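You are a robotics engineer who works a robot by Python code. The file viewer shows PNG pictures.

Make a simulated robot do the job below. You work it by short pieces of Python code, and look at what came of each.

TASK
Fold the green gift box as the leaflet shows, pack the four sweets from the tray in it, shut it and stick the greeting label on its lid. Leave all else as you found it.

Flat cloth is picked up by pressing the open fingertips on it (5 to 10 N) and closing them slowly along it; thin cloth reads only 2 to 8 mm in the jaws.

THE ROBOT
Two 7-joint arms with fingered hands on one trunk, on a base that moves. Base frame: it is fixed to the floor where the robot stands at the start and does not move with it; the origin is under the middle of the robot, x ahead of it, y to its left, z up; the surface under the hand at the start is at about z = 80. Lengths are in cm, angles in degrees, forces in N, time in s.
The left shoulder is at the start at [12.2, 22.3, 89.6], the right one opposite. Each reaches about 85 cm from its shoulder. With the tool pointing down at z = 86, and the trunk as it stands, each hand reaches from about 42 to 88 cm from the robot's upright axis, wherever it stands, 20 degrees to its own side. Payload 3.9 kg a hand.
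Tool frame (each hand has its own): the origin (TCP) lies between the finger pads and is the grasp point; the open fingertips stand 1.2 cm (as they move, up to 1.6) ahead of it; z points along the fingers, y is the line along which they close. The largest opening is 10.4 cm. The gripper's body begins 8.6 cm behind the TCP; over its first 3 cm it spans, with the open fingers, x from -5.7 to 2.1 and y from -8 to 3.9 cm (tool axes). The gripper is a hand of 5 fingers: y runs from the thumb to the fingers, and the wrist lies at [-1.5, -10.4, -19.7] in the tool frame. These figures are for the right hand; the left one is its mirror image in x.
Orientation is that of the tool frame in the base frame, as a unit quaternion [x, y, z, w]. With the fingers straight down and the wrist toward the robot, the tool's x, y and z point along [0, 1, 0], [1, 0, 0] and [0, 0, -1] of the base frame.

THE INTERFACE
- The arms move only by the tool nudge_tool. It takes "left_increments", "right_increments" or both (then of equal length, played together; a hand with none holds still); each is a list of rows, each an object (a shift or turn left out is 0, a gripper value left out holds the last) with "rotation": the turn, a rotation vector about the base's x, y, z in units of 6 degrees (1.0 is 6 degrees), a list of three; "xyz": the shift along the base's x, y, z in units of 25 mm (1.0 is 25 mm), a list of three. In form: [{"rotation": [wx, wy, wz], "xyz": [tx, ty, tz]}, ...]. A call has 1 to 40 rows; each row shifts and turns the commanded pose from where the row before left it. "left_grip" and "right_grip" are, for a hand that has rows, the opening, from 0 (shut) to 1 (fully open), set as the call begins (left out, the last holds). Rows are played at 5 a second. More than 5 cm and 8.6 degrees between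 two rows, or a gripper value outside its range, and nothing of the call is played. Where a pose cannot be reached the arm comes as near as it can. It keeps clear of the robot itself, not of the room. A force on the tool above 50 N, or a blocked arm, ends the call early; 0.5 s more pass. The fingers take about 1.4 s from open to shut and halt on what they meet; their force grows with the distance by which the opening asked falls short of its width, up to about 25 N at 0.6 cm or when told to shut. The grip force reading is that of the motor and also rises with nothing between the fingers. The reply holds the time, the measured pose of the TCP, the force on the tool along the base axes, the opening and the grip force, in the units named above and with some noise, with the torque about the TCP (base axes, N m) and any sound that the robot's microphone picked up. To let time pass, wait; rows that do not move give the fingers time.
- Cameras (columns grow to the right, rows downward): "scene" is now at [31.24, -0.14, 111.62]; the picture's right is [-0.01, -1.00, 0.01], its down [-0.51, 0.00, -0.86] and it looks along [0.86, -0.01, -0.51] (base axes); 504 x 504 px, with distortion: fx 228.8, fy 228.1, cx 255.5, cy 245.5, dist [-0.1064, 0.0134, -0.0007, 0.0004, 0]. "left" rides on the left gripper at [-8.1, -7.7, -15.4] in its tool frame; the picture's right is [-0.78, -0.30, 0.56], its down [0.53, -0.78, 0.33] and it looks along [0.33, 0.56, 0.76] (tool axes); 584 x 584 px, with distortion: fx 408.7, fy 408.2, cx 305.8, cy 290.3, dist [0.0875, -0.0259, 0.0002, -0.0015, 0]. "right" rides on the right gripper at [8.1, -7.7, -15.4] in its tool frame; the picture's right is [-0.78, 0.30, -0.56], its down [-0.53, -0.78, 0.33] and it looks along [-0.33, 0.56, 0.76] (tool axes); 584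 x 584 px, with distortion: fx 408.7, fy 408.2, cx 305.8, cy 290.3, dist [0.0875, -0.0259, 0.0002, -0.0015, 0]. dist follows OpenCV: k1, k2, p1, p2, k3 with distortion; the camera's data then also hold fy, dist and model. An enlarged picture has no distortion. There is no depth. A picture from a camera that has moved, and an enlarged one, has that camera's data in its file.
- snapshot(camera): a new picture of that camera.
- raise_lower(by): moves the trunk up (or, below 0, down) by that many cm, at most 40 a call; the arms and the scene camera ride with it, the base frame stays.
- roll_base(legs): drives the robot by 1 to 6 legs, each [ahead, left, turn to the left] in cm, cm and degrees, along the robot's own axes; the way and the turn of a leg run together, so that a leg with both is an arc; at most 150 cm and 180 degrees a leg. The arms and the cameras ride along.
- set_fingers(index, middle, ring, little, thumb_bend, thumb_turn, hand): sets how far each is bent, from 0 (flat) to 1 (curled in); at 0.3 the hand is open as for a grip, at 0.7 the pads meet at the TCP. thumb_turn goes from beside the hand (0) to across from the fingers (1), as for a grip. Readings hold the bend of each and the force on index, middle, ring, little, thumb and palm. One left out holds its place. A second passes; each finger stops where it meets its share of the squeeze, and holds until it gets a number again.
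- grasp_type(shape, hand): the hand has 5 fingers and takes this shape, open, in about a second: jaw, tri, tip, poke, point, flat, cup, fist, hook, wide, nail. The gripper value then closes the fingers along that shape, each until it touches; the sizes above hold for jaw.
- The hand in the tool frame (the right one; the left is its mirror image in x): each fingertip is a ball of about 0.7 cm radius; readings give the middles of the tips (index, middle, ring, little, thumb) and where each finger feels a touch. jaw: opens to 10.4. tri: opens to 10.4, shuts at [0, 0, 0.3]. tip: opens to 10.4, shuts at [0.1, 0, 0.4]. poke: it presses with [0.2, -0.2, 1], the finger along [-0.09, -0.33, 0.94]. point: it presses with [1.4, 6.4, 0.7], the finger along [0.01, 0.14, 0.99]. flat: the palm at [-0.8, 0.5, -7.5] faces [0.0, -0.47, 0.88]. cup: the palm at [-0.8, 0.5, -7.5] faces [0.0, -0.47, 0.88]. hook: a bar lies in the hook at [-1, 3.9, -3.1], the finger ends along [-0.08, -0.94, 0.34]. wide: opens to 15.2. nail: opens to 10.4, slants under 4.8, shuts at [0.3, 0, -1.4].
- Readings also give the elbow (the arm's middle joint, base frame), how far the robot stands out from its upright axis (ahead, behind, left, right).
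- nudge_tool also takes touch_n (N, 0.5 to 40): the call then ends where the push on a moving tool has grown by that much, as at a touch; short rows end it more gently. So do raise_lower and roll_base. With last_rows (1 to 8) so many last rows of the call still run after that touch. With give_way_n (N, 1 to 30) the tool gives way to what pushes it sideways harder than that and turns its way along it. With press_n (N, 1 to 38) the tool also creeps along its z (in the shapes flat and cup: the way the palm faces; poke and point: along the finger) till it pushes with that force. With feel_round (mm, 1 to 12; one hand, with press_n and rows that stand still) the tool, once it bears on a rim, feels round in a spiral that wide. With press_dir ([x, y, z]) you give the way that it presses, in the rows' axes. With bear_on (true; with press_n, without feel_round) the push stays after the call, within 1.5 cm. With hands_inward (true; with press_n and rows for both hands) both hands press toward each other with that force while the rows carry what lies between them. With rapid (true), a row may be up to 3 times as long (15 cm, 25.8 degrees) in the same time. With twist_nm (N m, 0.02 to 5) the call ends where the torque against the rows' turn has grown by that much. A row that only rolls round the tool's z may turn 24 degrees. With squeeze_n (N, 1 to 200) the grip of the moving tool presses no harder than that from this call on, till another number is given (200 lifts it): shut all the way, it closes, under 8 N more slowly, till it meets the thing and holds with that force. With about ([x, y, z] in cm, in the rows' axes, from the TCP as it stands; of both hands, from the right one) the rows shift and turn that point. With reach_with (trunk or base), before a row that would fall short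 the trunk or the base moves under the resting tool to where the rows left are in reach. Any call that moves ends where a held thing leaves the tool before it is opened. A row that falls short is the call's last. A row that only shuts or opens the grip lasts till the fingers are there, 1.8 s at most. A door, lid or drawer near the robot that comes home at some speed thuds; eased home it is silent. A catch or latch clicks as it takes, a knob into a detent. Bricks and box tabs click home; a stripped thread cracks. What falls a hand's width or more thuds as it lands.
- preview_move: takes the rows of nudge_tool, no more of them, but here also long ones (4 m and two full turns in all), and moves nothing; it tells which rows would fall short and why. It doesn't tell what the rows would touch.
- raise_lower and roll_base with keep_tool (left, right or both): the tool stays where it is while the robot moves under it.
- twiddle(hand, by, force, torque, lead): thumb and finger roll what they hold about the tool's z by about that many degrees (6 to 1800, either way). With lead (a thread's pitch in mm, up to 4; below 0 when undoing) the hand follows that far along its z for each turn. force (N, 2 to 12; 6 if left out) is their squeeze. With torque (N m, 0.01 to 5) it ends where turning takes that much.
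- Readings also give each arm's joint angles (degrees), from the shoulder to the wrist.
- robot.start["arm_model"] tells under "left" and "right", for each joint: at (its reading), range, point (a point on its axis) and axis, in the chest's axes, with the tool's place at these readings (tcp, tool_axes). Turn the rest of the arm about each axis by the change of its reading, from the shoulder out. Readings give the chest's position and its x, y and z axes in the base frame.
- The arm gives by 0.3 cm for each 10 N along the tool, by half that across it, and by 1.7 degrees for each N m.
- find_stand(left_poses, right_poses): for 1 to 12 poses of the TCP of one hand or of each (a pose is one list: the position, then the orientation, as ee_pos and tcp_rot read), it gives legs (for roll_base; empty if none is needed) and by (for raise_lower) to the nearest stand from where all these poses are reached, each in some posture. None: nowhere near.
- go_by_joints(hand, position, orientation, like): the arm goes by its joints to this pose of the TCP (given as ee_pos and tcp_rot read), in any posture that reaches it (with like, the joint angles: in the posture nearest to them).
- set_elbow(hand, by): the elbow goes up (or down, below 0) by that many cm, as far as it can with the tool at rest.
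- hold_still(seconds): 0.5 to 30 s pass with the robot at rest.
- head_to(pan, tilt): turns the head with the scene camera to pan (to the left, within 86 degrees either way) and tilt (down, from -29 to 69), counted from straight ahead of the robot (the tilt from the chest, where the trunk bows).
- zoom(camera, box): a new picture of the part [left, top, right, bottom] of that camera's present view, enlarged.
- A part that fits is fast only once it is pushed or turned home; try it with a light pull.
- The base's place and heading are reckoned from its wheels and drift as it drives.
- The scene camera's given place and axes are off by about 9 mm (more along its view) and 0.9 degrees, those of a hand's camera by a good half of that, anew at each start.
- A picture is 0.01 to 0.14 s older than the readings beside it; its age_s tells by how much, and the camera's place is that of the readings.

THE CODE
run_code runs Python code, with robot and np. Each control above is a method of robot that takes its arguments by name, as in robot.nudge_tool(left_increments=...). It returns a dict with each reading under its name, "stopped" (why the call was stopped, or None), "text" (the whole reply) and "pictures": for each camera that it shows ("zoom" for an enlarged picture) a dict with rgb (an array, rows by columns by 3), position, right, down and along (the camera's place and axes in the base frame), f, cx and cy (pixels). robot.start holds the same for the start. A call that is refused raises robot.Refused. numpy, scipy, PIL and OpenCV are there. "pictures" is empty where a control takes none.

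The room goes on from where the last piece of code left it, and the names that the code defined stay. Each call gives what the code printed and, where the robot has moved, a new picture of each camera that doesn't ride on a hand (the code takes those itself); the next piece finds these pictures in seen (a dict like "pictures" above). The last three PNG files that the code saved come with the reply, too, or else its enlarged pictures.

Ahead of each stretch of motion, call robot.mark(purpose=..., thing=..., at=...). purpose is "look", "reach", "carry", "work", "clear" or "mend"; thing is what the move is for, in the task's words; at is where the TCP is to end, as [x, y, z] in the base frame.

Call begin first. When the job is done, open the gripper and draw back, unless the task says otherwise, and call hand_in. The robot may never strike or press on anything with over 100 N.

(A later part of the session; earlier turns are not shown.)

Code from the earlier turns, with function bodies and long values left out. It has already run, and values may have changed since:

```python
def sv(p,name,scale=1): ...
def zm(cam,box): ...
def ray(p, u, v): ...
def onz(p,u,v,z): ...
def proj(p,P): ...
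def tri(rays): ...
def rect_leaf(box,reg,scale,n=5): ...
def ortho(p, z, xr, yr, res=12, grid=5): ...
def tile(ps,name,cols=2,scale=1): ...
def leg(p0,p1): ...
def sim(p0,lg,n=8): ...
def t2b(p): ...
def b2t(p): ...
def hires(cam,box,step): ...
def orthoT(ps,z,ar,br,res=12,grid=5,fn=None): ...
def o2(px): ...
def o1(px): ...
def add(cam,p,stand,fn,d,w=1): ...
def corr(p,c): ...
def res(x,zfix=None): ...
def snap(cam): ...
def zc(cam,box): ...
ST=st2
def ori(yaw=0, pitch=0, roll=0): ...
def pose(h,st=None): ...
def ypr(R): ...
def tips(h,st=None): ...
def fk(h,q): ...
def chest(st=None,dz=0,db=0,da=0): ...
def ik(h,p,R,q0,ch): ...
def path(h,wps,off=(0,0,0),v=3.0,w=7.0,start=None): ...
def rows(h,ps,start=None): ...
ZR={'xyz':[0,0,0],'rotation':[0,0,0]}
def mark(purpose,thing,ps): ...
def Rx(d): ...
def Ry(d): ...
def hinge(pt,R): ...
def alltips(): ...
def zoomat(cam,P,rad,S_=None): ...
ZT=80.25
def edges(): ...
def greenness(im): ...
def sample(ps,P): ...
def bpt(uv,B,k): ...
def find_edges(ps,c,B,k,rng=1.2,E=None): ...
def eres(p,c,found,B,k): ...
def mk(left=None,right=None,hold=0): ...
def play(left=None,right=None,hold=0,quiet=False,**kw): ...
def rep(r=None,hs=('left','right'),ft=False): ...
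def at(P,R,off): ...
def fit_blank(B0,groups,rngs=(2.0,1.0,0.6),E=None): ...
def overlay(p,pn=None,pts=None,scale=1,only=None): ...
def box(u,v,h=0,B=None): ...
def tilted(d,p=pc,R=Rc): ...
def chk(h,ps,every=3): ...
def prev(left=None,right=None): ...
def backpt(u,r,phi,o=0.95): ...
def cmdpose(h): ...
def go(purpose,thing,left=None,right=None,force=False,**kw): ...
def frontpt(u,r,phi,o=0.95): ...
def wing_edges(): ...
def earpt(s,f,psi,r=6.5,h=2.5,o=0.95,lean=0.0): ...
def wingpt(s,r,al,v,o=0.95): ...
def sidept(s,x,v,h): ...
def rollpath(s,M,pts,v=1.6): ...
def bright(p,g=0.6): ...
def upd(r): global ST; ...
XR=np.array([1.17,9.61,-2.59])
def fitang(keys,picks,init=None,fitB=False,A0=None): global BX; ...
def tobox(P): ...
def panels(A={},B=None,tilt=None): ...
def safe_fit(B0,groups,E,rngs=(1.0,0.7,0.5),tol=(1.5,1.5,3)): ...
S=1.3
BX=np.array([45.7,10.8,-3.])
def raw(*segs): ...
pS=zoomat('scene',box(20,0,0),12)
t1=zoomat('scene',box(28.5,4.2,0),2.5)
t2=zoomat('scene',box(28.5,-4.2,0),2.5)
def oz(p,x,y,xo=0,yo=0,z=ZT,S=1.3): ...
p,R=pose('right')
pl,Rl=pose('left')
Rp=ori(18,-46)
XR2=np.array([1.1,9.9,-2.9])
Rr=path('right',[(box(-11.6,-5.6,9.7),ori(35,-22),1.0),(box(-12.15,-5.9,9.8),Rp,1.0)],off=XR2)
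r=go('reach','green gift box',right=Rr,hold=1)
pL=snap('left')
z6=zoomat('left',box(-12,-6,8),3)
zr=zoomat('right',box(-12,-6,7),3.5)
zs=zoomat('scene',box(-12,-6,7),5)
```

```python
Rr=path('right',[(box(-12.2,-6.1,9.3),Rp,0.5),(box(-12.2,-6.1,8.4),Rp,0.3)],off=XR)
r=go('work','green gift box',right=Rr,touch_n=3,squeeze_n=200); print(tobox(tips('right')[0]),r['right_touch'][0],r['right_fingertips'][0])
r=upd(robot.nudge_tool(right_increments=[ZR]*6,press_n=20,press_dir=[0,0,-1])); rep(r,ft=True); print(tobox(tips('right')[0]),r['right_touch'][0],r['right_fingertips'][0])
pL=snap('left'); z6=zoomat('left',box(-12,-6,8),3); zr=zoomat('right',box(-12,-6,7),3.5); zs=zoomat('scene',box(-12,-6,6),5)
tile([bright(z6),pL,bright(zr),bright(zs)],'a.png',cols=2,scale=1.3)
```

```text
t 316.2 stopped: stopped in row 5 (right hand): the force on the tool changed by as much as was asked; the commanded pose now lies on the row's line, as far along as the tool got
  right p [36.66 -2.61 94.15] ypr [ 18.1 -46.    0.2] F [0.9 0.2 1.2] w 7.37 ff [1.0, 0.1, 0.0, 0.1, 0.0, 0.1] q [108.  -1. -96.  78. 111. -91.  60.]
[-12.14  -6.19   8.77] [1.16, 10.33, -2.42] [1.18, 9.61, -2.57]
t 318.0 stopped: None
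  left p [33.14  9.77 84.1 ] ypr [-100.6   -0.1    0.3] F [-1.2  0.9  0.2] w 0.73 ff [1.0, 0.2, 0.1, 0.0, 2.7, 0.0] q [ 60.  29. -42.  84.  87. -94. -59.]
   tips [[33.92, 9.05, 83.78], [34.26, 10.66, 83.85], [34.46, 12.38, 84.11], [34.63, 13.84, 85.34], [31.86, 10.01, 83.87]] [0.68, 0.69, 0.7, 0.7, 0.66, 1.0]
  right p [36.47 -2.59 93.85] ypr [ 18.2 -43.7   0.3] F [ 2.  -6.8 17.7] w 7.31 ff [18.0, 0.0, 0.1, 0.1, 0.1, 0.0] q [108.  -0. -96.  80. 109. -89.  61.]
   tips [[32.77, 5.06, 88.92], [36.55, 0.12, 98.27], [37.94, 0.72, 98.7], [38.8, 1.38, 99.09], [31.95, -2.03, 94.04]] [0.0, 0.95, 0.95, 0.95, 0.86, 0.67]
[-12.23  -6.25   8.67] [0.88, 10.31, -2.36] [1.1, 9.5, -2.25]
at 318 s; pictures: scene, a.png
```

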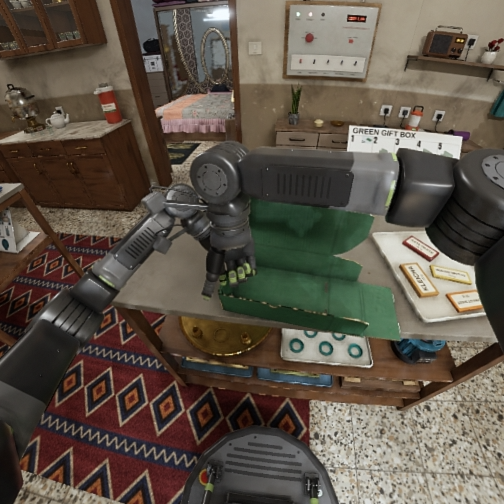

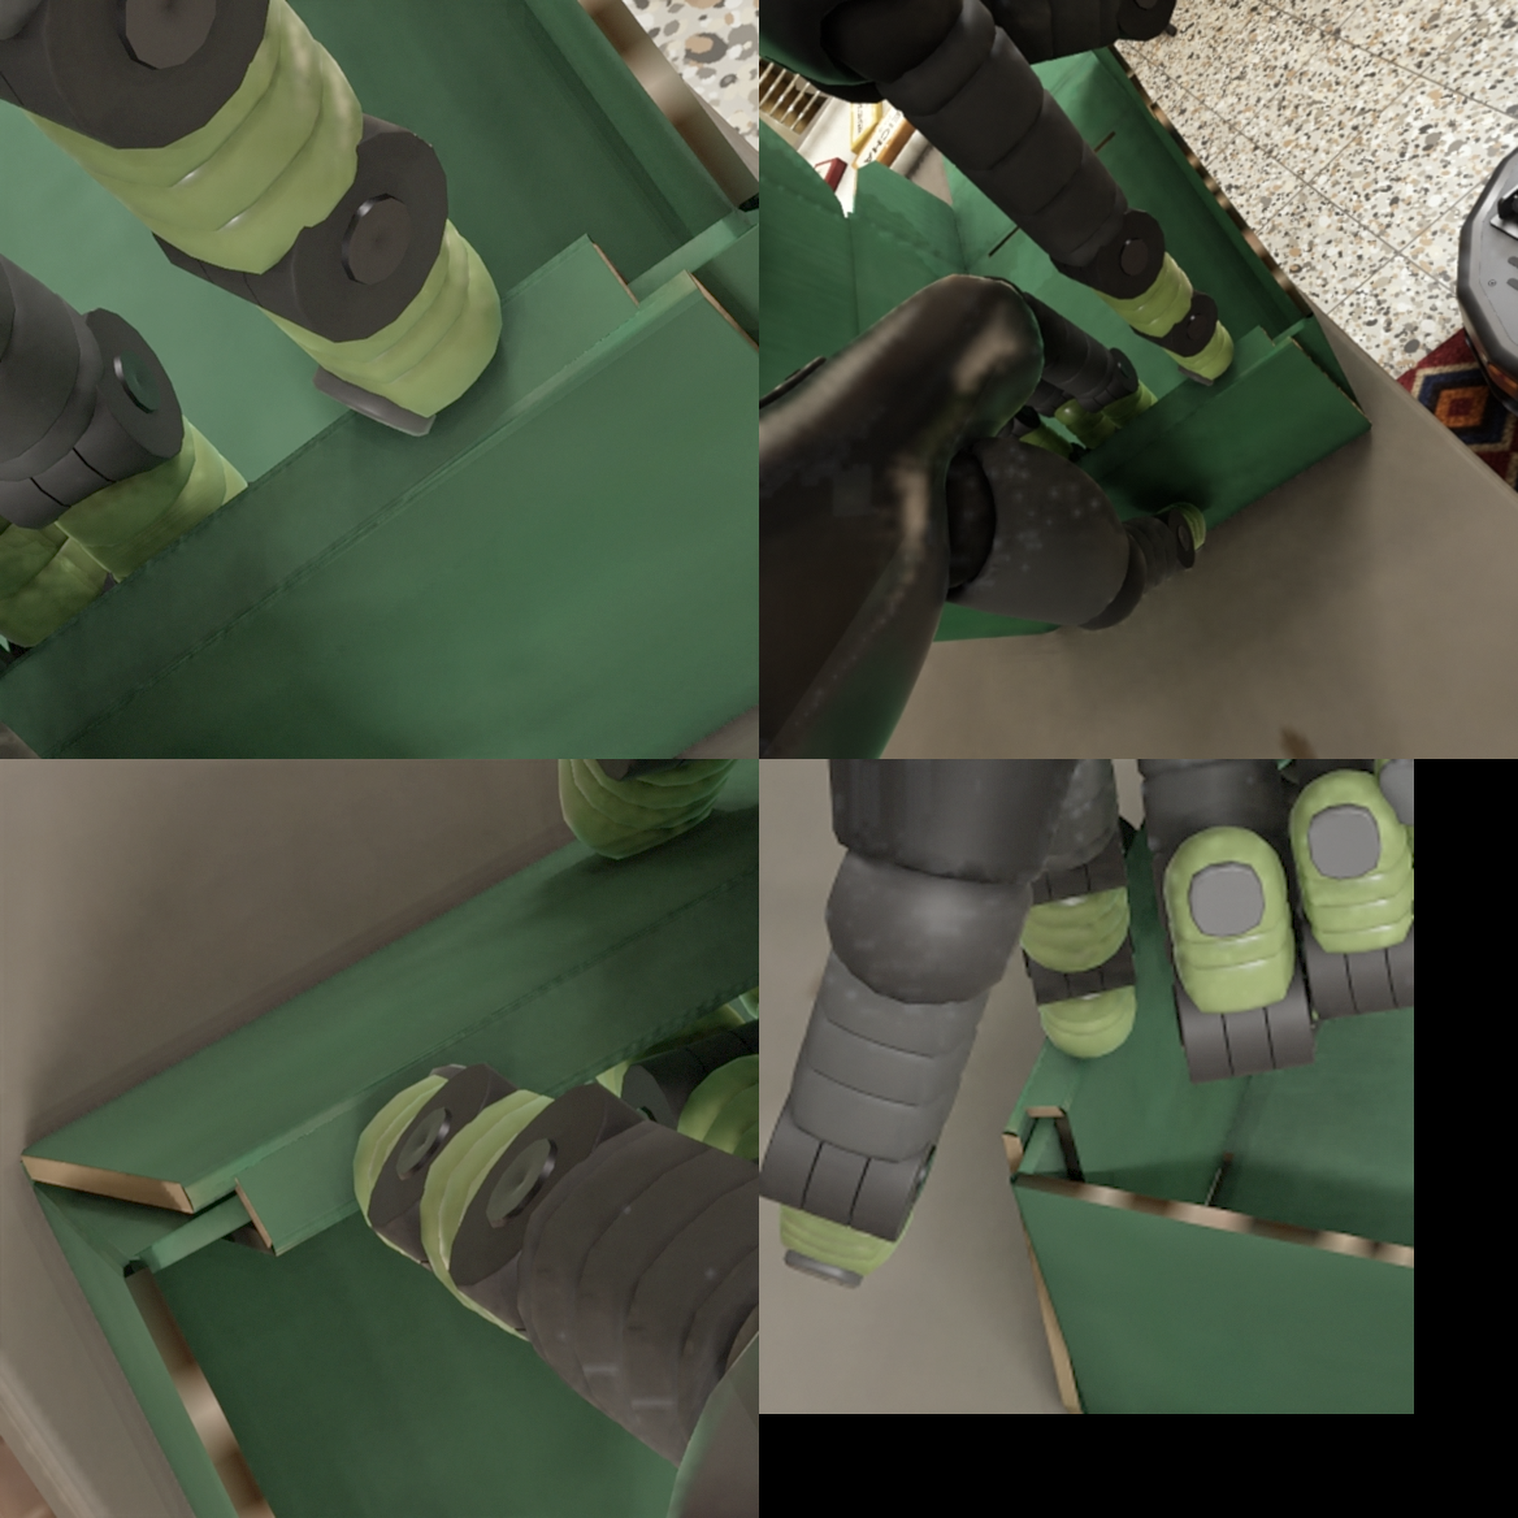

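```python
bk=np.array([np.sin(np.radians(18)),-np.cos(np.radians(18)),0])
r=upd(robot.nudge_tool(right_increments=raw((bk*0.75,4),([0,0,0],8)),press_n=35,press_dir=[0,0,-1])); rep(r,ft=True); print(tobox(tips('right')[0]),r['right_touch'][0],r['right_fingertips'][0])
pL=snap('left'); z6=zoomat('left',box(-12,-6,8),3); zb=zoomat('scene',box(-12,-5,3),2); zs=zoomat('scene',box(-12,-6,6),5)
tile([bright(z6),pL,bright(zb,.5),bright(zs)],'a.png',cols=2,scale=1.3)
```

```text
t 319.3 stopped: stopped in row 5 (left hand): the held thing left the tool; the commanded pose is now the measured one
  left p [33.32  9.96 83.95] ypr [-100.6    0.     0.3] F [-0.  -0.6  0.9] w 0.85 ff [1.5, 0.6, 0.4, 0.1, 2.2, 0.0] q [ 60.  29. -42.  84.  87. -94. -59.]
   tips [[34.21, 9.16, 83.47], [34.5, 10.9, 83.59], [34.63, 12.53, 83.96], [34.81, 14.03, 85.19], [32.1, 10.12, 83.7]] [0.68, 0.69, 0.7, 0.7, 0.66, 1.0]
  right p [36.54 -2.84 93.09] ypr [ 18.6 -41.4   0.9] F [-0.6 -0.9  1.3] w 8.4 ff [1.7, 0.0, 0.0, 0.0, 0.0, 0.0] q [108.   1. -96.  84. 107. -87.  63.]
   tips [[32.72, 6.42, 88.82], [36.7, -0.28, 97.59], [38.09, 0.31, 98.02], [38.95, 0.96, 98.41], [32.02, -2.32, 93.39]] [0.0, 0.95, 0.95, 0.95, 0.86, 0.67]
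[-12.42  -4.91   8.57] [0.53, 10.73, -2.98] [0.6, 10.32, -3.41]
at 319 s; pictures: scene, a.png
```

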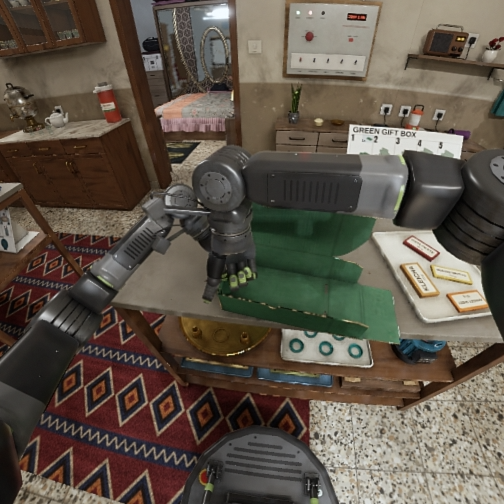

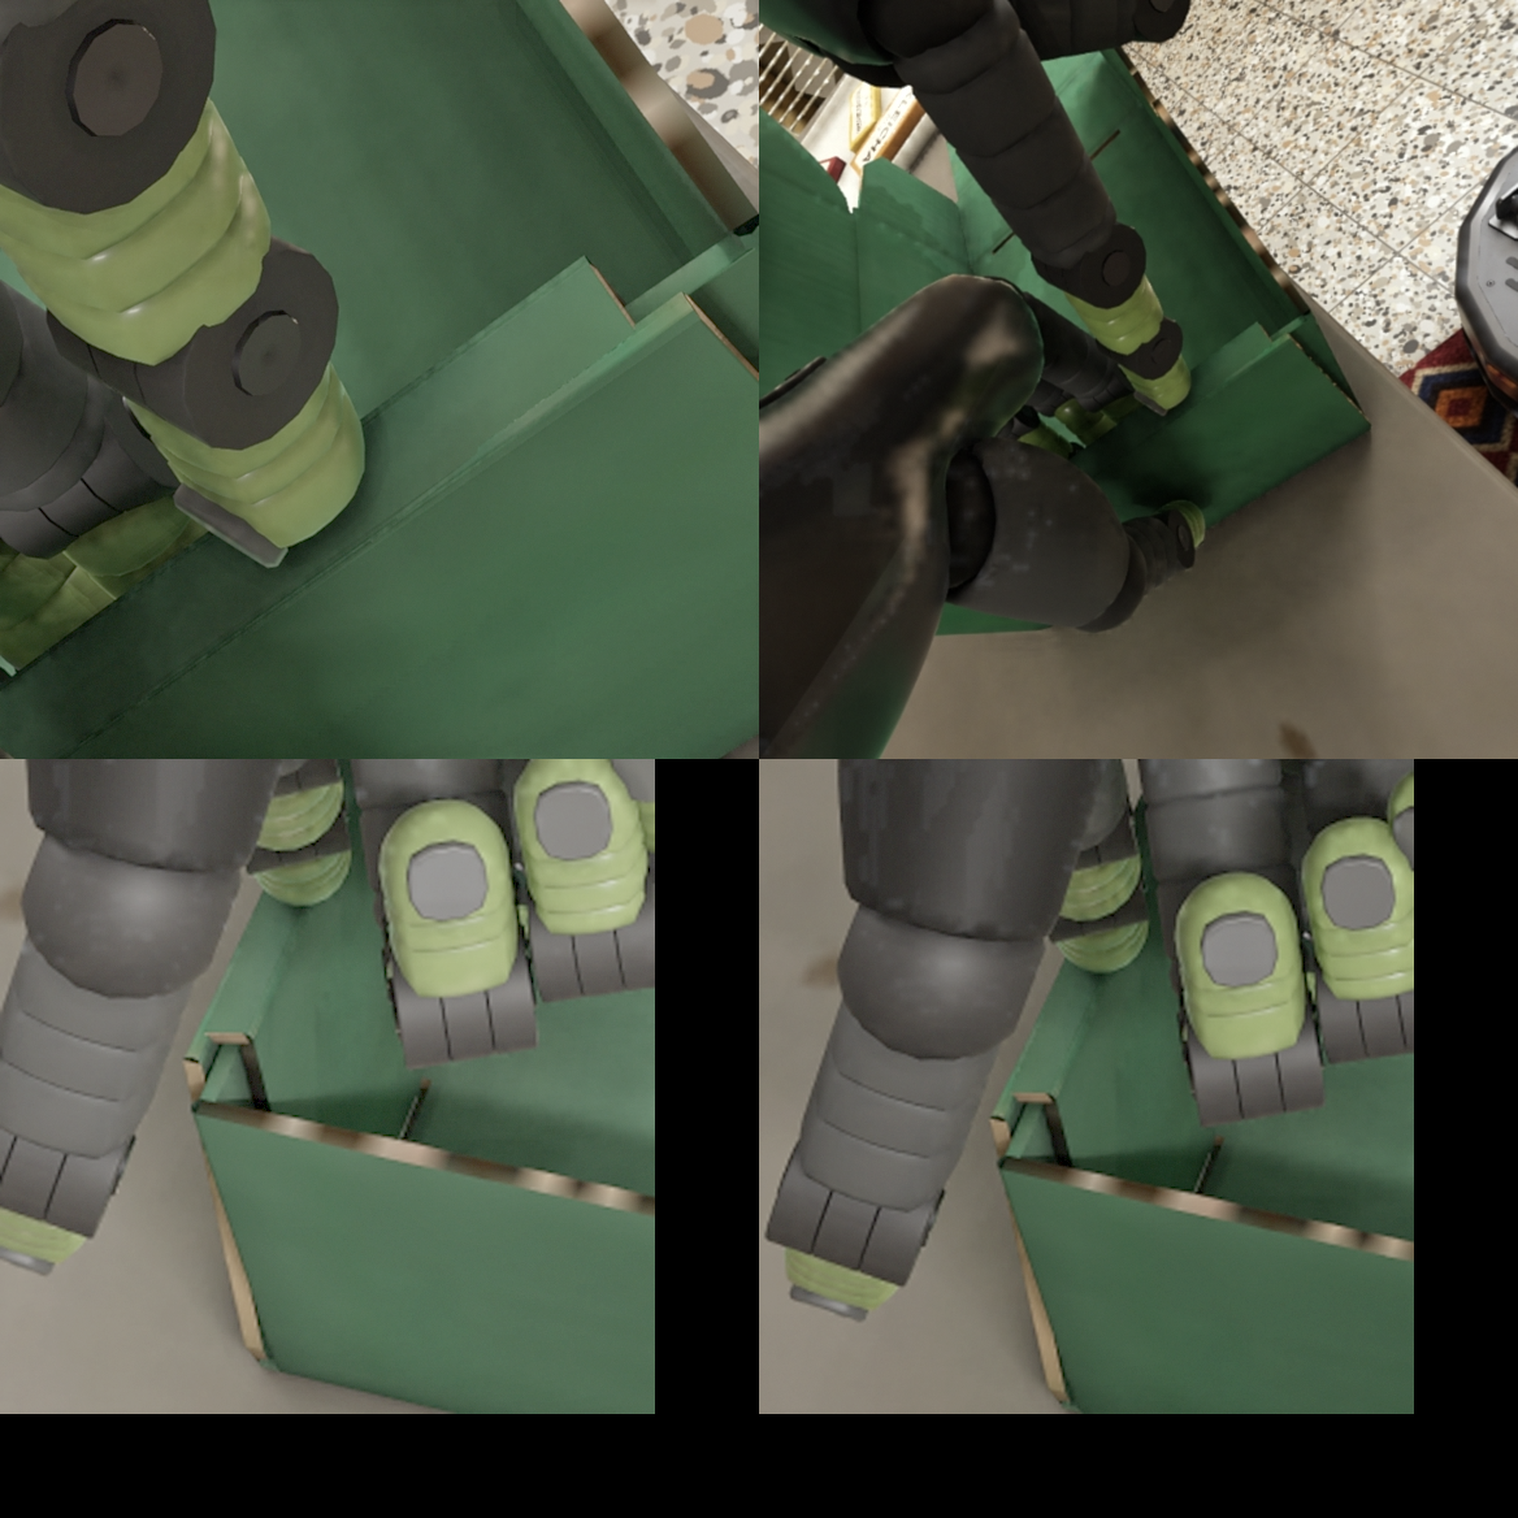

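```python
print([l for l in r['text'].split('\n') if not l.startswith(('left_','right_'))])
XR2=np.array(r['right_fingertips'][0]); Rp=ori(14,-52); tp=tips('right')[0]
Rr=path('right',[(tp+[0.05,0,0.1],Rp,1.0)],off=XR2,w=4)
r=go('work','green gift box',right=Rr,hold=1); print(tobox(tips('right')[0]),r['right_touch'][0],r['right_fingertips'][0])
zb=zoomat('scene',box(-12,-5,6),4); z6=zoomat('left',box(-12,-6,8),3)
tile([bright(z6),bright(zb,.5)],'a.png',cols=2,scale=1.3)
```

```text
['t: 319.3', "right joints allow a turn about the tool's z of: [60.0, -130.0]", 'trunk travel left (down, up): [-21.4, 17.7]', 'robot x, y, heading: [70.03, -76.72, 75.4]', 'stands out: [56.8, 42.0, 45.1, 28.0]', 'chest position: [69.81, -78.34, 110.02]', 'chest axes: [[0.2512, 0.9633, -0.0949], [-0.9677, 0.2523, -0.0008], [0.0232, 0.0921, 0.9955]]', 'head pan, tilt: [6.0, 38.0]', 'stopped in row 5 (left hand): the held thing left the tool; the commanded pose is now the measured one']
t 320.7 stopped: None
  right p [35.65 -2.2  95.15] ypr [ 13.9 -53.   -0.3] F [ 0.5 -0.6  0.4] w 7.98 ff [1.5, 0.1, 0.0, 0.0, 0.0, 0.1] q [106.  -4. -95.  69. 115. -97.  60.]
[-11.8   -5.52   8.76] [0.89, 10.62, -2.78] [0.44, 9.88, -2.91]
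at 321 s; pictures: scene, a.png
```

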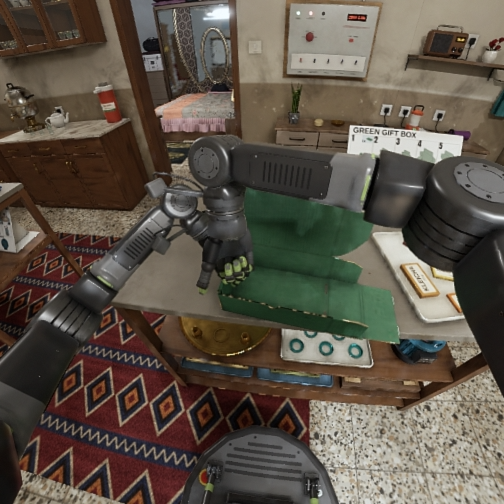

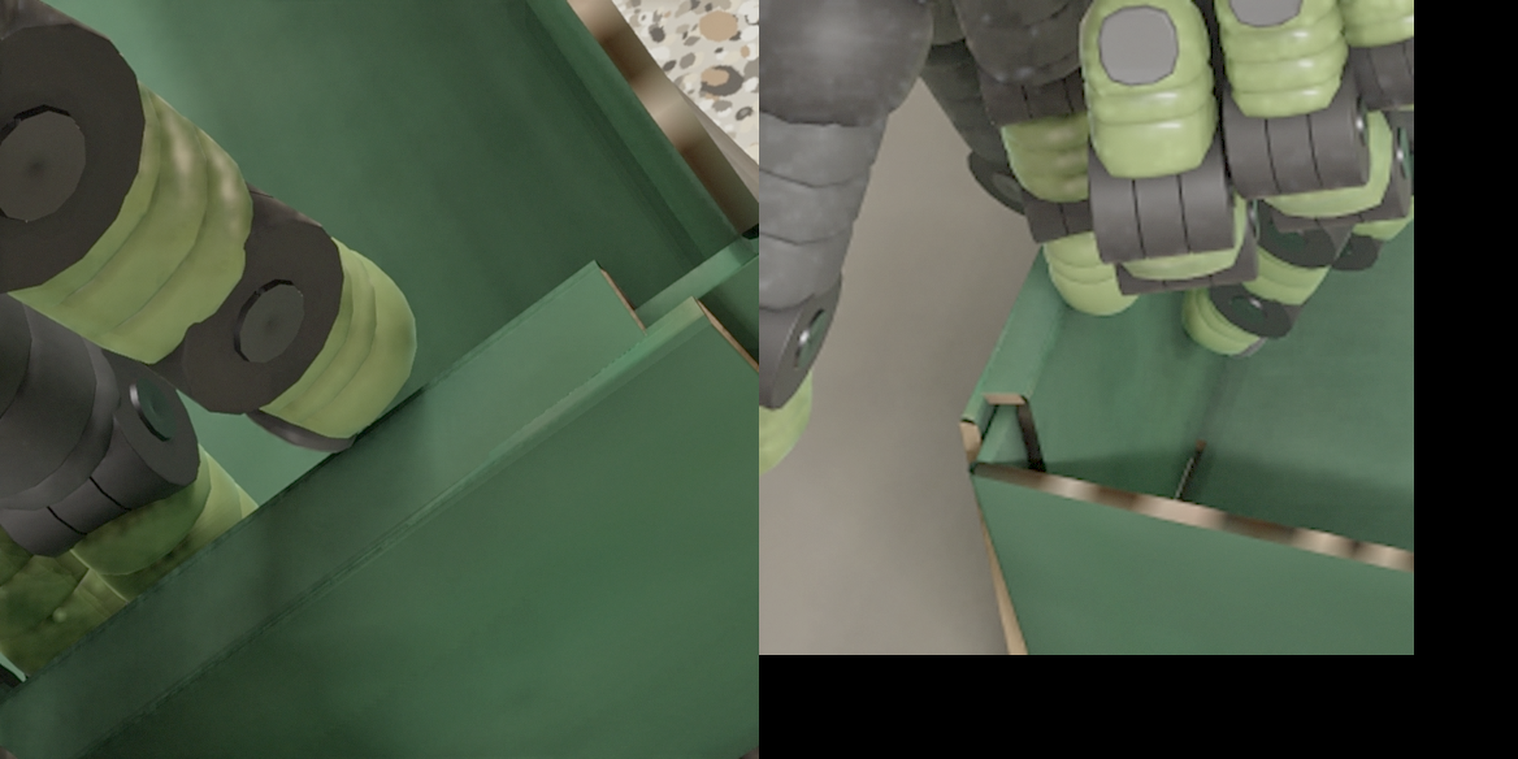

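```python
Rp=ori(14,-51)
Rr=path('right',[(box(-12.45,-5.9,9.6),Rp,0.4)],off=XR)
r=go('work','green gift box',right=Rr,hold=1); print(tobox(tips('right')[0]),r['right_touch'][0],r['right_fingertips'][0])
Rr=path('right',[(box(-12.45,-5.9,8.3),Rp,0.3)],off=XR)
r=go('work','green gift box',right=Rr,touch_n=3); print(tobox(tips('right')[0]),r['right_touch'][0],r['right_fingertips'][0])
zb=zoomat('scene',box(-12,-5,6),4); z6=zoomat('left',box(-12,-6,8),3)
tile([bright(z6),bright(zb,.5)],'a.png',cols=2,scale=1.3)
```

```text
t 322.0 stopped: None
  right p [35.59 -2.07 95.74] ypr [ 13.9 -51.1   0.1] F [0.1 0.8 0.2] w 7.34 ff [0.0, 0.1, 0.0, 0.1, 0.0, 0.1] q [107.  -4. -94.  70. 115. -96.  60.]
Traceback (most recent call last):
  File "code111", line 3, in <module>
    r=go('work','green gift box',right=Rr,hold=1); print(tobox(tips('right')[0]),r['right_touch'][0],r['right_fingertips'][0])
                                                                                 ~^^^^^^^^^^^^^^^
KeyError: 'right_touch'
at 322 s; pictures: scene
```

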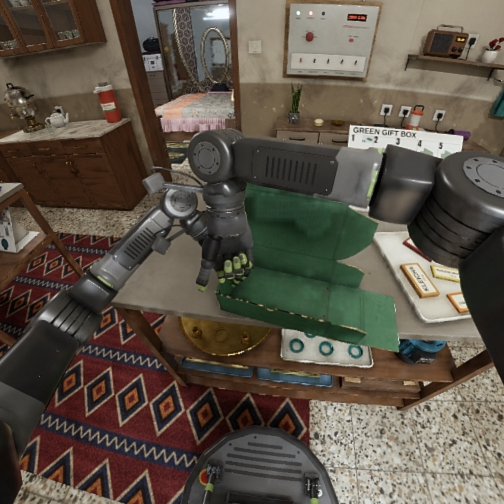

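```python
rep(ft=True); print(tobox(tips('right')[0]),r['right_fingertips'][0])
zb=zoomat('scene',box(-12,-5,6),4); z6=zoomat('left',box(-12,-6,8),3); zr=zoomat('right',box(-12,-6,7),3.5); pS=zoomat('scene',box(4,0,4),27)
tile([bright(z6),bright(zb,.5),bright(zr),pS],'a.png',cols=2,scale=1.3)
```

```text
t 322.0 stopped: None
  left p [33.19  9.94 83.87] ypr [-100.6    0.     0.3] F [ 0.9 -0.8  0.2] w 0.79 ff [1.1, 0.5, 0.3, 0.9, 2.7, 0.0] q [ 60.  29. -42.  84.  87. -94. -59.]
   tips [[34.03, 9.17, 83.64], [34.28, 10.89, 83.44], [34.5, 12.51, 83.88], [34.71, 13.89, 85.15], [31.94, 10.16, 83.58]] [0.7, 0.69, 0.69, 0.71, 0.66, 1.0]
  right p [35.59 -2.07 95.74] ypr [ 13.9 -51.1   0.1] F [0.1 0.8 0.2] w 7.34 ff [0.0, 0.1, 0.0, 0.1, 0.0, 0.1] q [107.  -4. -94.  70. 115. -96.  60.]
   tips [[32.57, 5.29, 89.81], [35.72, 1.16, 99.8], [37.14, 1.7, 100.21], [38.03, 2.34, 100.55], [31.12, -1.17, 95.66]] [0.0, 0.95, 0.95, 0.95, 0.86, 0.67]
[-12.45  -6.04   9.56] [1.14, 9.56, -2.4]
at 322 s; pictures: a.png
```

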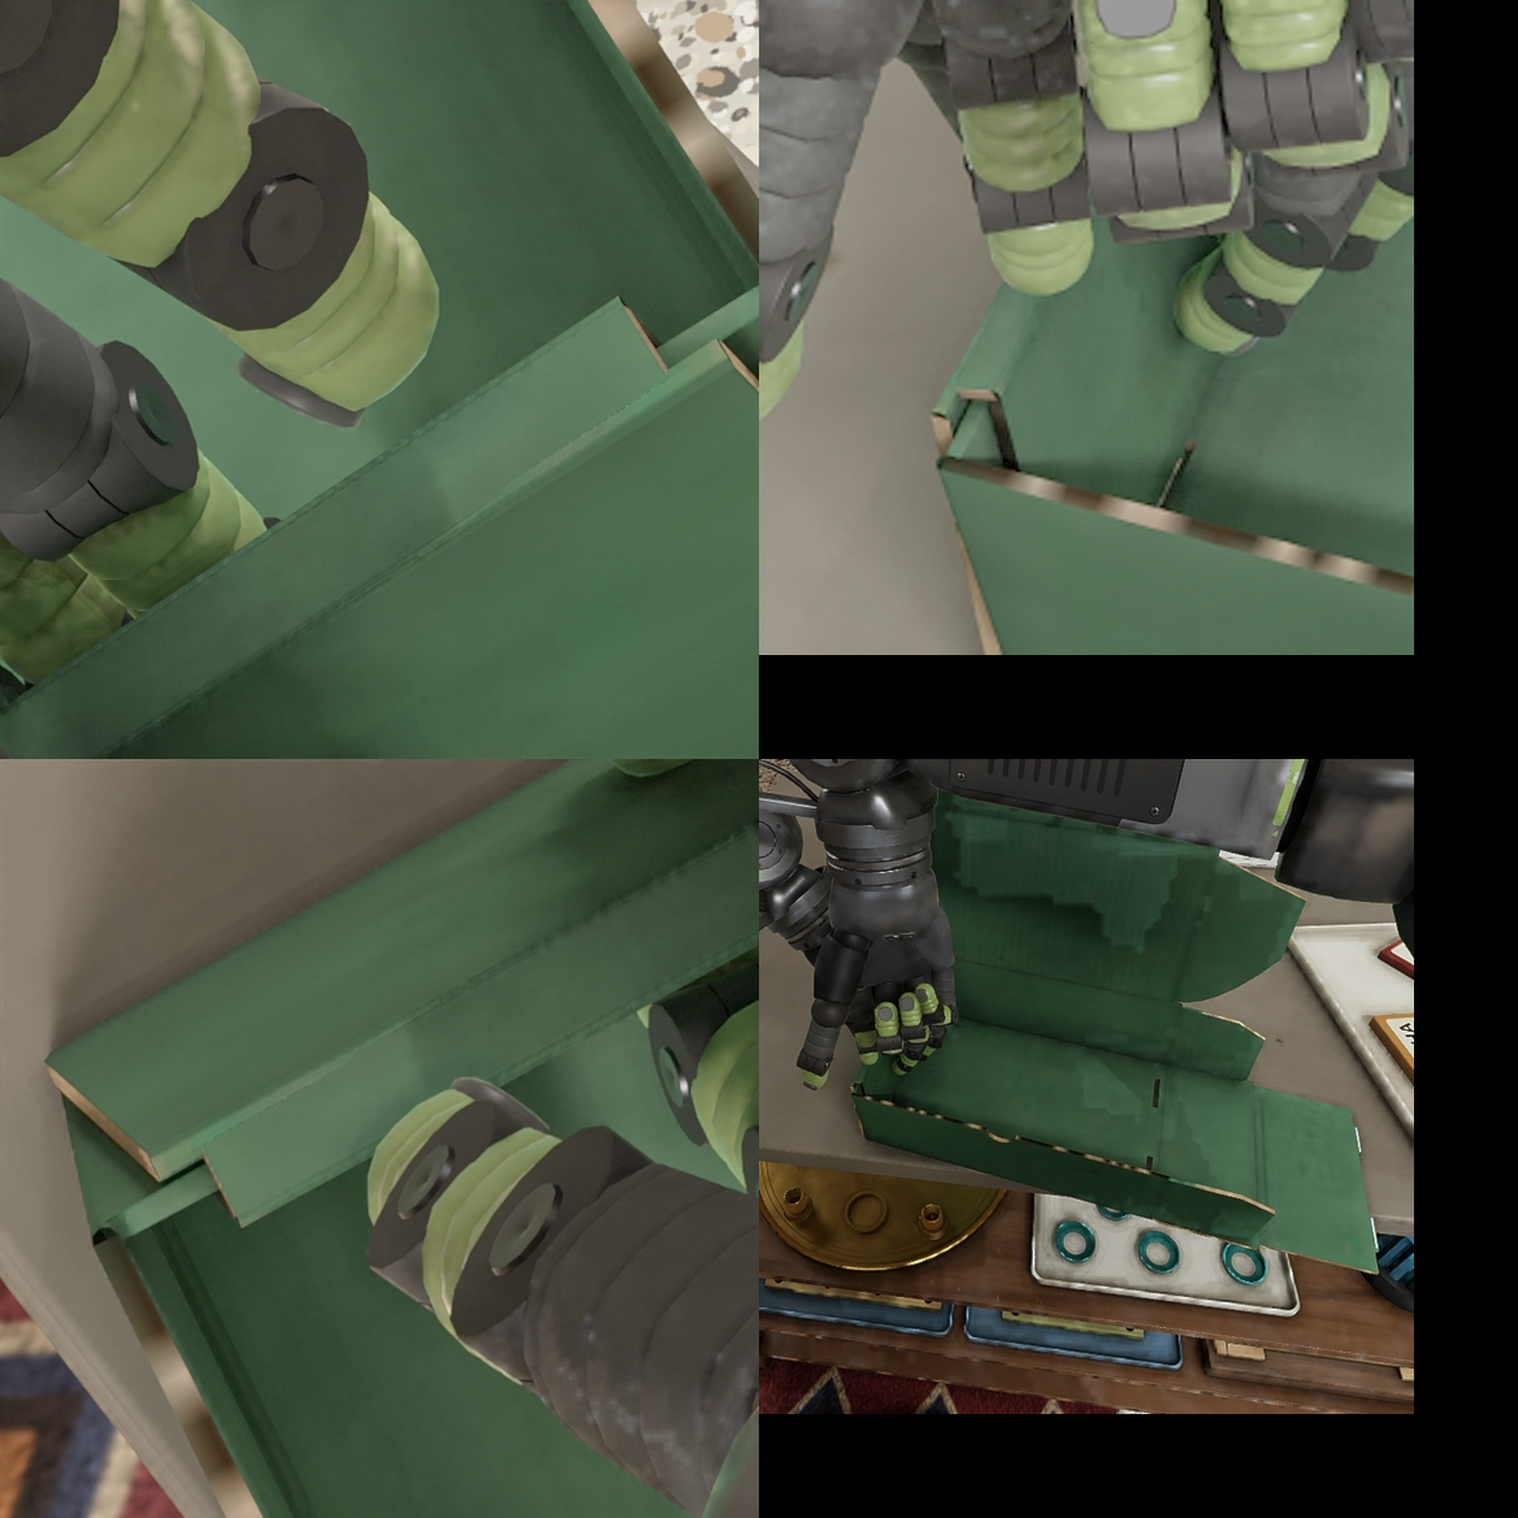

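```python
Rp=ori(12,-51)
Rr=path('right',[(box(-12.87,-5.9,9.2),Rp,0.4),(box(-12.87,-5.9,8.2),Rp,0.3)],off=XR)
r=go('work','green gift box',right=Rr,touch_n=3); print(tobox(tips('right')[0]),r.get('right_touch'),r['right_fingertips'][0])
bk=np.array([np.sin(np.radians(12)),-np.cos(np.radians(12)),0])
r=upd(robot.nudge_tool(right_increments=raw((bk*0.8,4),([0,0,0],6)),press_n=33,press_dir=[0,0,-1])); rep(r,ft=True); print(tobox(tips('right')[0]),r.get('right_touch'),r['right_fingertips'][0])
zb=zoomat('scene',box(-12,-5,6),4); z6=zoomat('left',box(-12,-6,8),3); pL=snap('left')
tile([bright(z6),bright(zb,.5),pL],'a.png',cols=2,scale=1.3)
```

```text
t 323.8 stopped: stopped in row 6 (right hand): the force on the tool changed by as much as was asked; the commanded pose now lies on the row's line, as far along as the tool got
  right p [35.16 -2.27 94.72] ypr [ 12.3 -50.8   0.1] F [0.7 0.3 0.3] w 7.96 ff [0.2, 0.0, 0.0, 0.1, 0.0, 0.0] q [106.  -4. -94.  70. 114. -95.  62.]
[-13.    -5.4    8.59] None [1.23, 10.07, -3.05]
   SOUND>> heard: click, click
t 326.3 stopped: None
  left p [32.95  9.72 83.91] ypr [-100.6    0.     0.3] F [-0.6  1.4 -1.3] w 0.64 ff [0.8, 1.0, 0.2, 0.0, 3.0, 0.0] q [ 59.  29. -42.  84.  87. -94. -59.]
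   tips [[33.76, 8.93, 83.49], [33.97, 10.66, 83.59], [34.26, 12.29, 83.92], [34.55, 13.7, 85.15], [31.65, 10.05, 83.67]] [0.69, 0.7, 0.69, 0.7, 0.67, 1.0]
  right p [34.91 -2.49 93.96] ypr [ 12.2 -45.8   0.8] F [ 0.4 -0.9 30.9] w 7.5 ff [30.5, 0.0, 0.0, 0.1, 0.0, 0.0] q [106.  -2. -95.  76. 110. -91.  66.]
   tips [[32.03, 5.6, 88.76], [35.28, 0.37, 98.27], [36.72, 0.83, 98.69], [37.64, 1.41, 99.05], [30.48, -1.45, 94.11]] [0.0, 0.95, 0.95, 0.95, 0.86, 0.67]
   ['heard: click, click']
[-13.02  -5.8    8.51] [[0.67, 10.54, -2.55], None, None, None, None] [1.04, 9.67, -2.47]
at 326 s; pictures: scene, a.png
```

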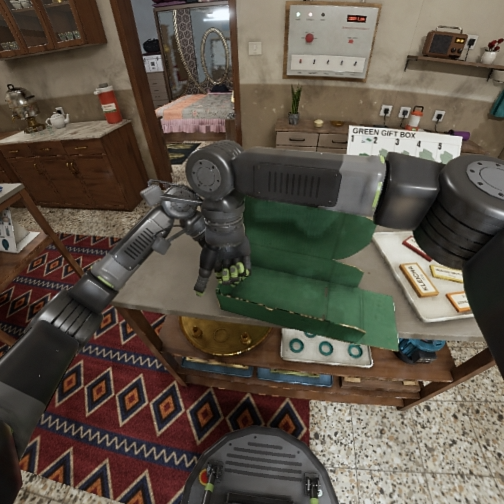

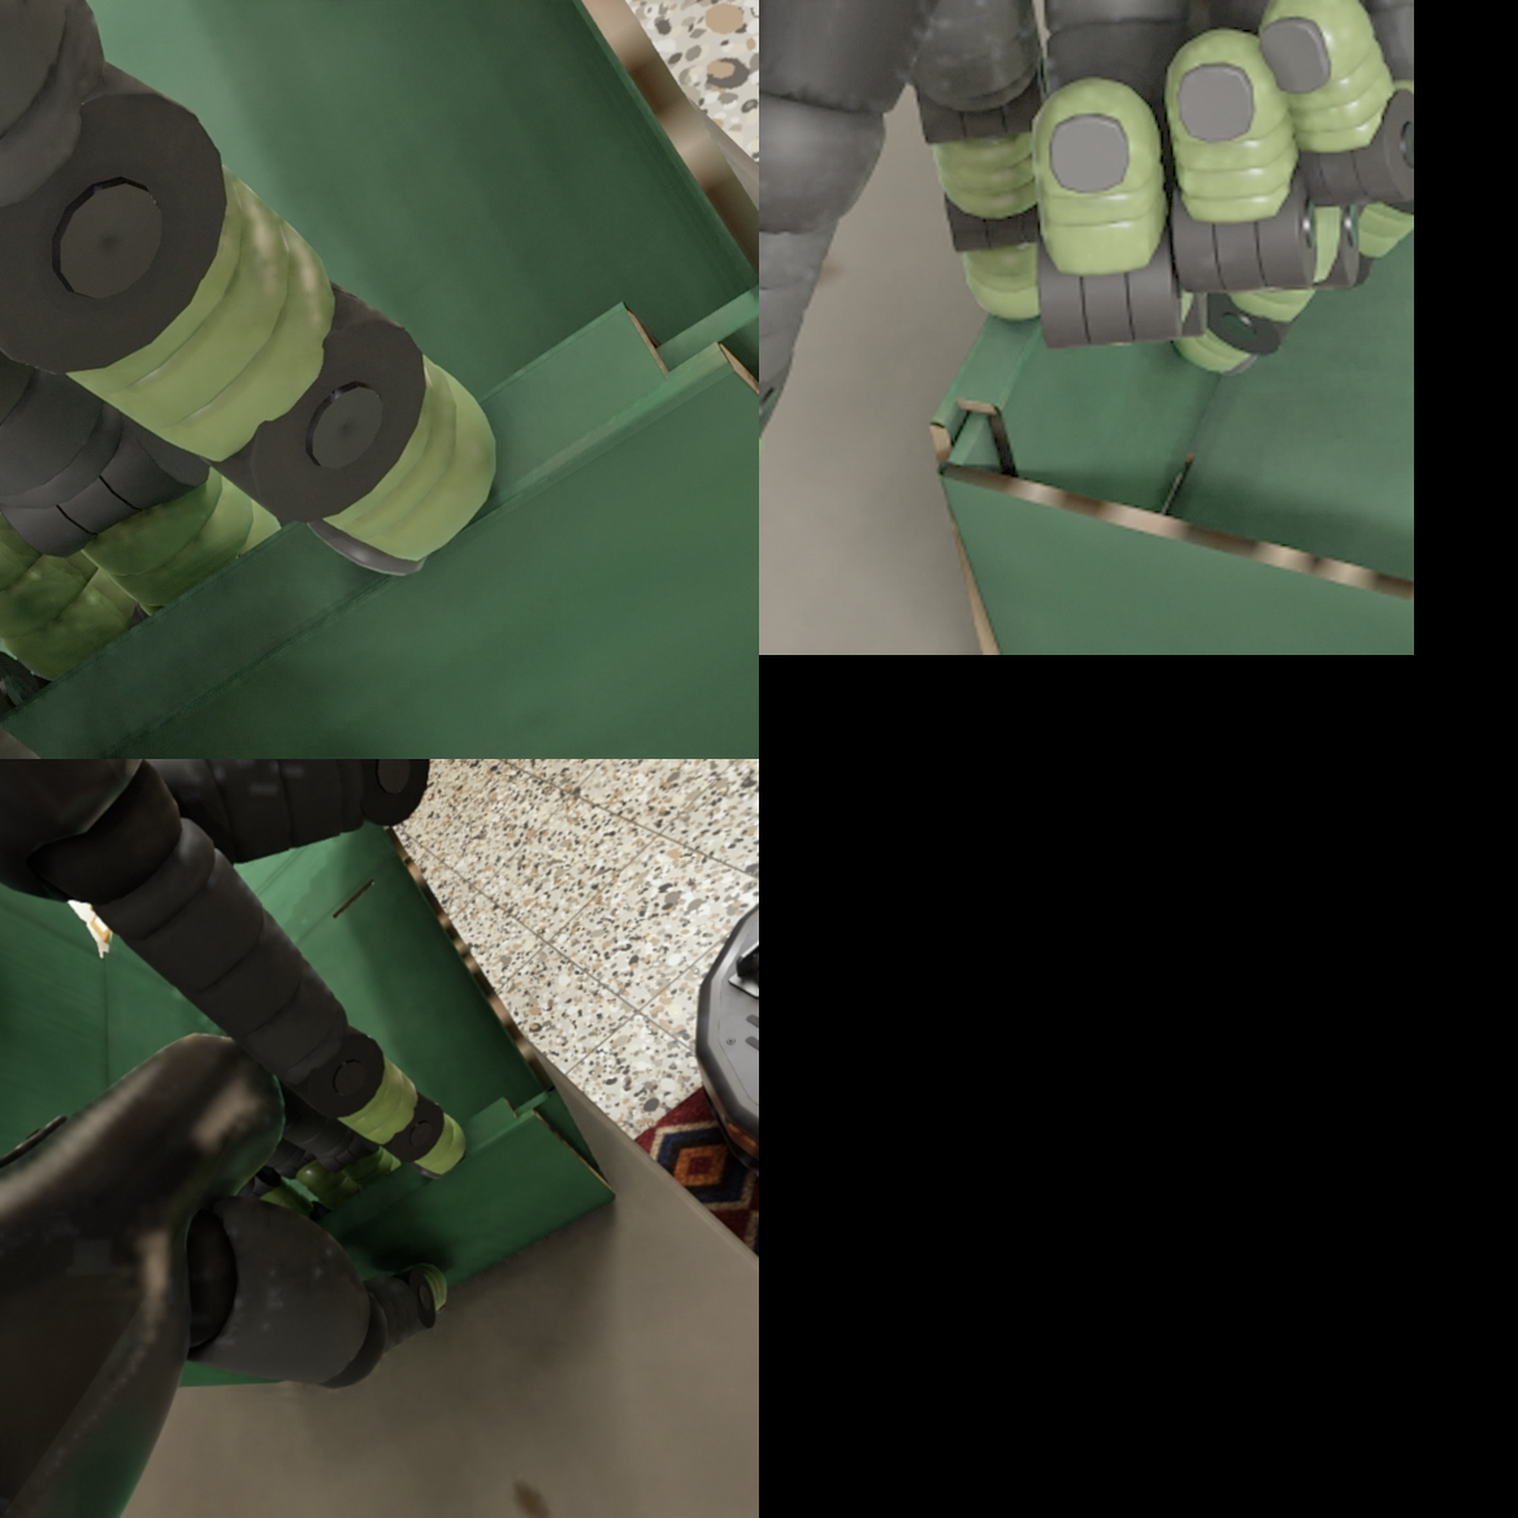

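```python
picks=[(pS,S,759,759,n,i,px) for n,i,px in [('F',3,(853,1094)),('F',0,(863,1136)),('sRB',2,(1159,1080)),('sRB',1,(1157,1106)),('iR',2,(1351,1109)),('iR',1,(1377,1273)),('eRF',2,(1273,1210)),('eRB',2,(1264,1039)),('dR',4,(1305,901))]]
ANG={'B':87,'F':85,'eLF':90,'eLB':90,'wL':90,'iL':180,'lid':-3}
A=fitang(['F','eRF','eRB','B'],picks,init=[85,0,0,87],fitB=True); th=BX[2]
print([tobox(t).round(2).tolist() for t in tips('left')])
Re=ori(88+th,-14,0)
p,R=pose('right')
Rr=[(p+[0,0,0.8],R),(p+[0,-0.2,2.2],R)]
Rr+=path('right',[(box(-7,-11.5,12.5),ori(35,-36),2.6),(box(8,-13,11),ori(63,-23),3.0),(box(15.5,-12.8,6.5),ori(72,-17),2.6),(earpt(1,-1,-18,r=6,h=3.6,lean=0.3),Re,1.6)],off=XR,start=Rr[-1])
p,R=pose('left'); RLp=ori(-84+th,1.5,0); pinL=box(-3.8,-0.8,1.15)
L=[(p,R)]*4+path('left',[(p+[0,0,6.3],None,2.0),(pinL+[0,0,8.6],RLp,2.6),(pinL+[0,0,1.2],RLp,2.4),(pinL,RLp,0.5)])
print(len(Rr),len(L)); chk('right',Rr,4); chk('left',L,5)
r=go('reach','green gift box: right ears',L,Rr,left_grip=0.45,squeeze_n=200)
r=upd(robot.nudge_tool(left_increments=[ZR]*5,press_n=20,bear_on=True)); rep(ft=True)
pS=zoomat('scene',box(4,0,4),27); pL=snap('left'); pR=snap('right'); zb=zoomat('scene',box(-11,-3,4),6)
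pn=panels(A)
tile([overlay(pS,pn,alltips(),1.3),overlay(pL,pn,None,1.3),overlay(pR,pn,None,1.3),overlay(bright(zb),None,None,1.3)],'a.png',cols=2)
```

```text
{'F': 85.0, 'eRF': 4.9, 'eRB': 0.7, 'B': 88.8} [ 45.29   9.23 -10.57] res [2. 3. 1. 1. 2. 1. 0. 1. 1.]
[[-11.28, -2.42, 3.24], [-11.39, -0.68, 3.34], [-11.4, 0.98, 3.67], [-11.37, 2.42, 4.9], [-13.56, -1.7, 3.42]]
19 19
   0 [109.  -3. -96.  75. 114. -90.  64.] 0.0 elb [ 64.  -4. 117.] wr [ 35.   5. 116.]
   4 [115.   8. -95.  98. 110. -86.  59.] 0.0 elb [ 70.  -5. 120.] wr [ 40.  -2. 118.]
   8 [114.  30. -95. 122. 102. -79.  42.] 0.0 elb [ 83.  -8. 119.] wr [ 52.  -7. 117.]
   12 [108.  57. -95. 134.  96. -74.  13.] 0.0 elb [ 94. -17. 114.] wr [ 65.  -8. 113.]
   16 [ 99.  73. -98. 132.  94. -66. -16.] 0.0 elb [ 99. -24. 110.] wr [ 74.  -7. 108.]
   18 [ 94.  75. -97. 128.  95. -63. -27.] 0.0 elb [ 99. -25. 109.] wr [ 76.  -6. 105.]
   0 [ 63.  32. -48.  84.  92. -89. -59.] 0.0 elb [  7. -11.  95.] wr [ 23.  13. 104.]
   5 [ 69.  34. -53.  85.  98. -88. -57.] 0.0 elb [  6. -11.  98.] wr [ 23.  13. 107.]
   10 [ 74.  29. -57.  87.  97. -83. -44.] 0.0 elb [  8.  -8. 100.] wr [ 29.  12. 110.]
   15 [ 68.  28. -62.  86.  92. -75. -46.] 0.0 elb [ 9. -9. 97.] wr [ 31.  12. 102.]
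   18 [ 68.  28. -63.  85.  92. -73. -47.] 0.0 elb [  9. -10.  96.] wr [ 31.  12. 101.]
t 330.7 stopped: None
  left p [41.39  9.19 81.63] ypr [-94.8   1.3   0.2] F [ 0.1 -0.6  0.3] w 4.67 ff [0.1, 0.0, 0.0, 0.0, 0.6, 0.1] q [ 58.  22. -46.  86.  80. -85. -48.]
  right p [70.43 -5.93 84.1 ] ypr [ 77.  -19.3  -0.8] F [0.1 0.7 0.5] w 7.58 ff [0.1, 0.1, 0.0, 0.0, 0.0, 0.1] q [ 90.  72. -91. 129.  90. -69. -21.]
t 332.1 stopped: None
  left p [41.49  9.33 81.58] ypr [-94.8   0.5   0.5] F [-0.5 -0.6 20.4] w 4.8 ff [0.0, 0.0, 0.1, 0.0, 21.0, 0.1] q [ 58.  21. -46.  86.  79. -85. -48.]
   tips [[44.48, 8.53, 81.19], [44.55, 10.17, 81.28], [44.85, 11.89, 81.55], [45.19, 13.22, 82.84], [38.32, 9.6, 81.28]] [0.52, 0.52, 0.52, 0.52, 0.5, 1.0]
  right p [70.42 -5.99 84.1 ] ypr [ 77.1 -19.3  -0.8] F [0.3 0.9 0.4] w 7.58 ff [0.0, 0.0, 0.0, 0.0, 0.0, 0.0] q [ 90.  72. -91. 128.  90. -69. -21.]
   tips [[60.26, -4.88, 83.24], [70.12, -5.07, 89.19], [70.52, -3.63, 89.67], [70.58, -2.6, 90.19], [67.84, -9.64, 85.0]] [0.0, 0.95, 0.95, 0.95, 0.86, 0.67]
at 332 s; pictures: scene, a.png
```

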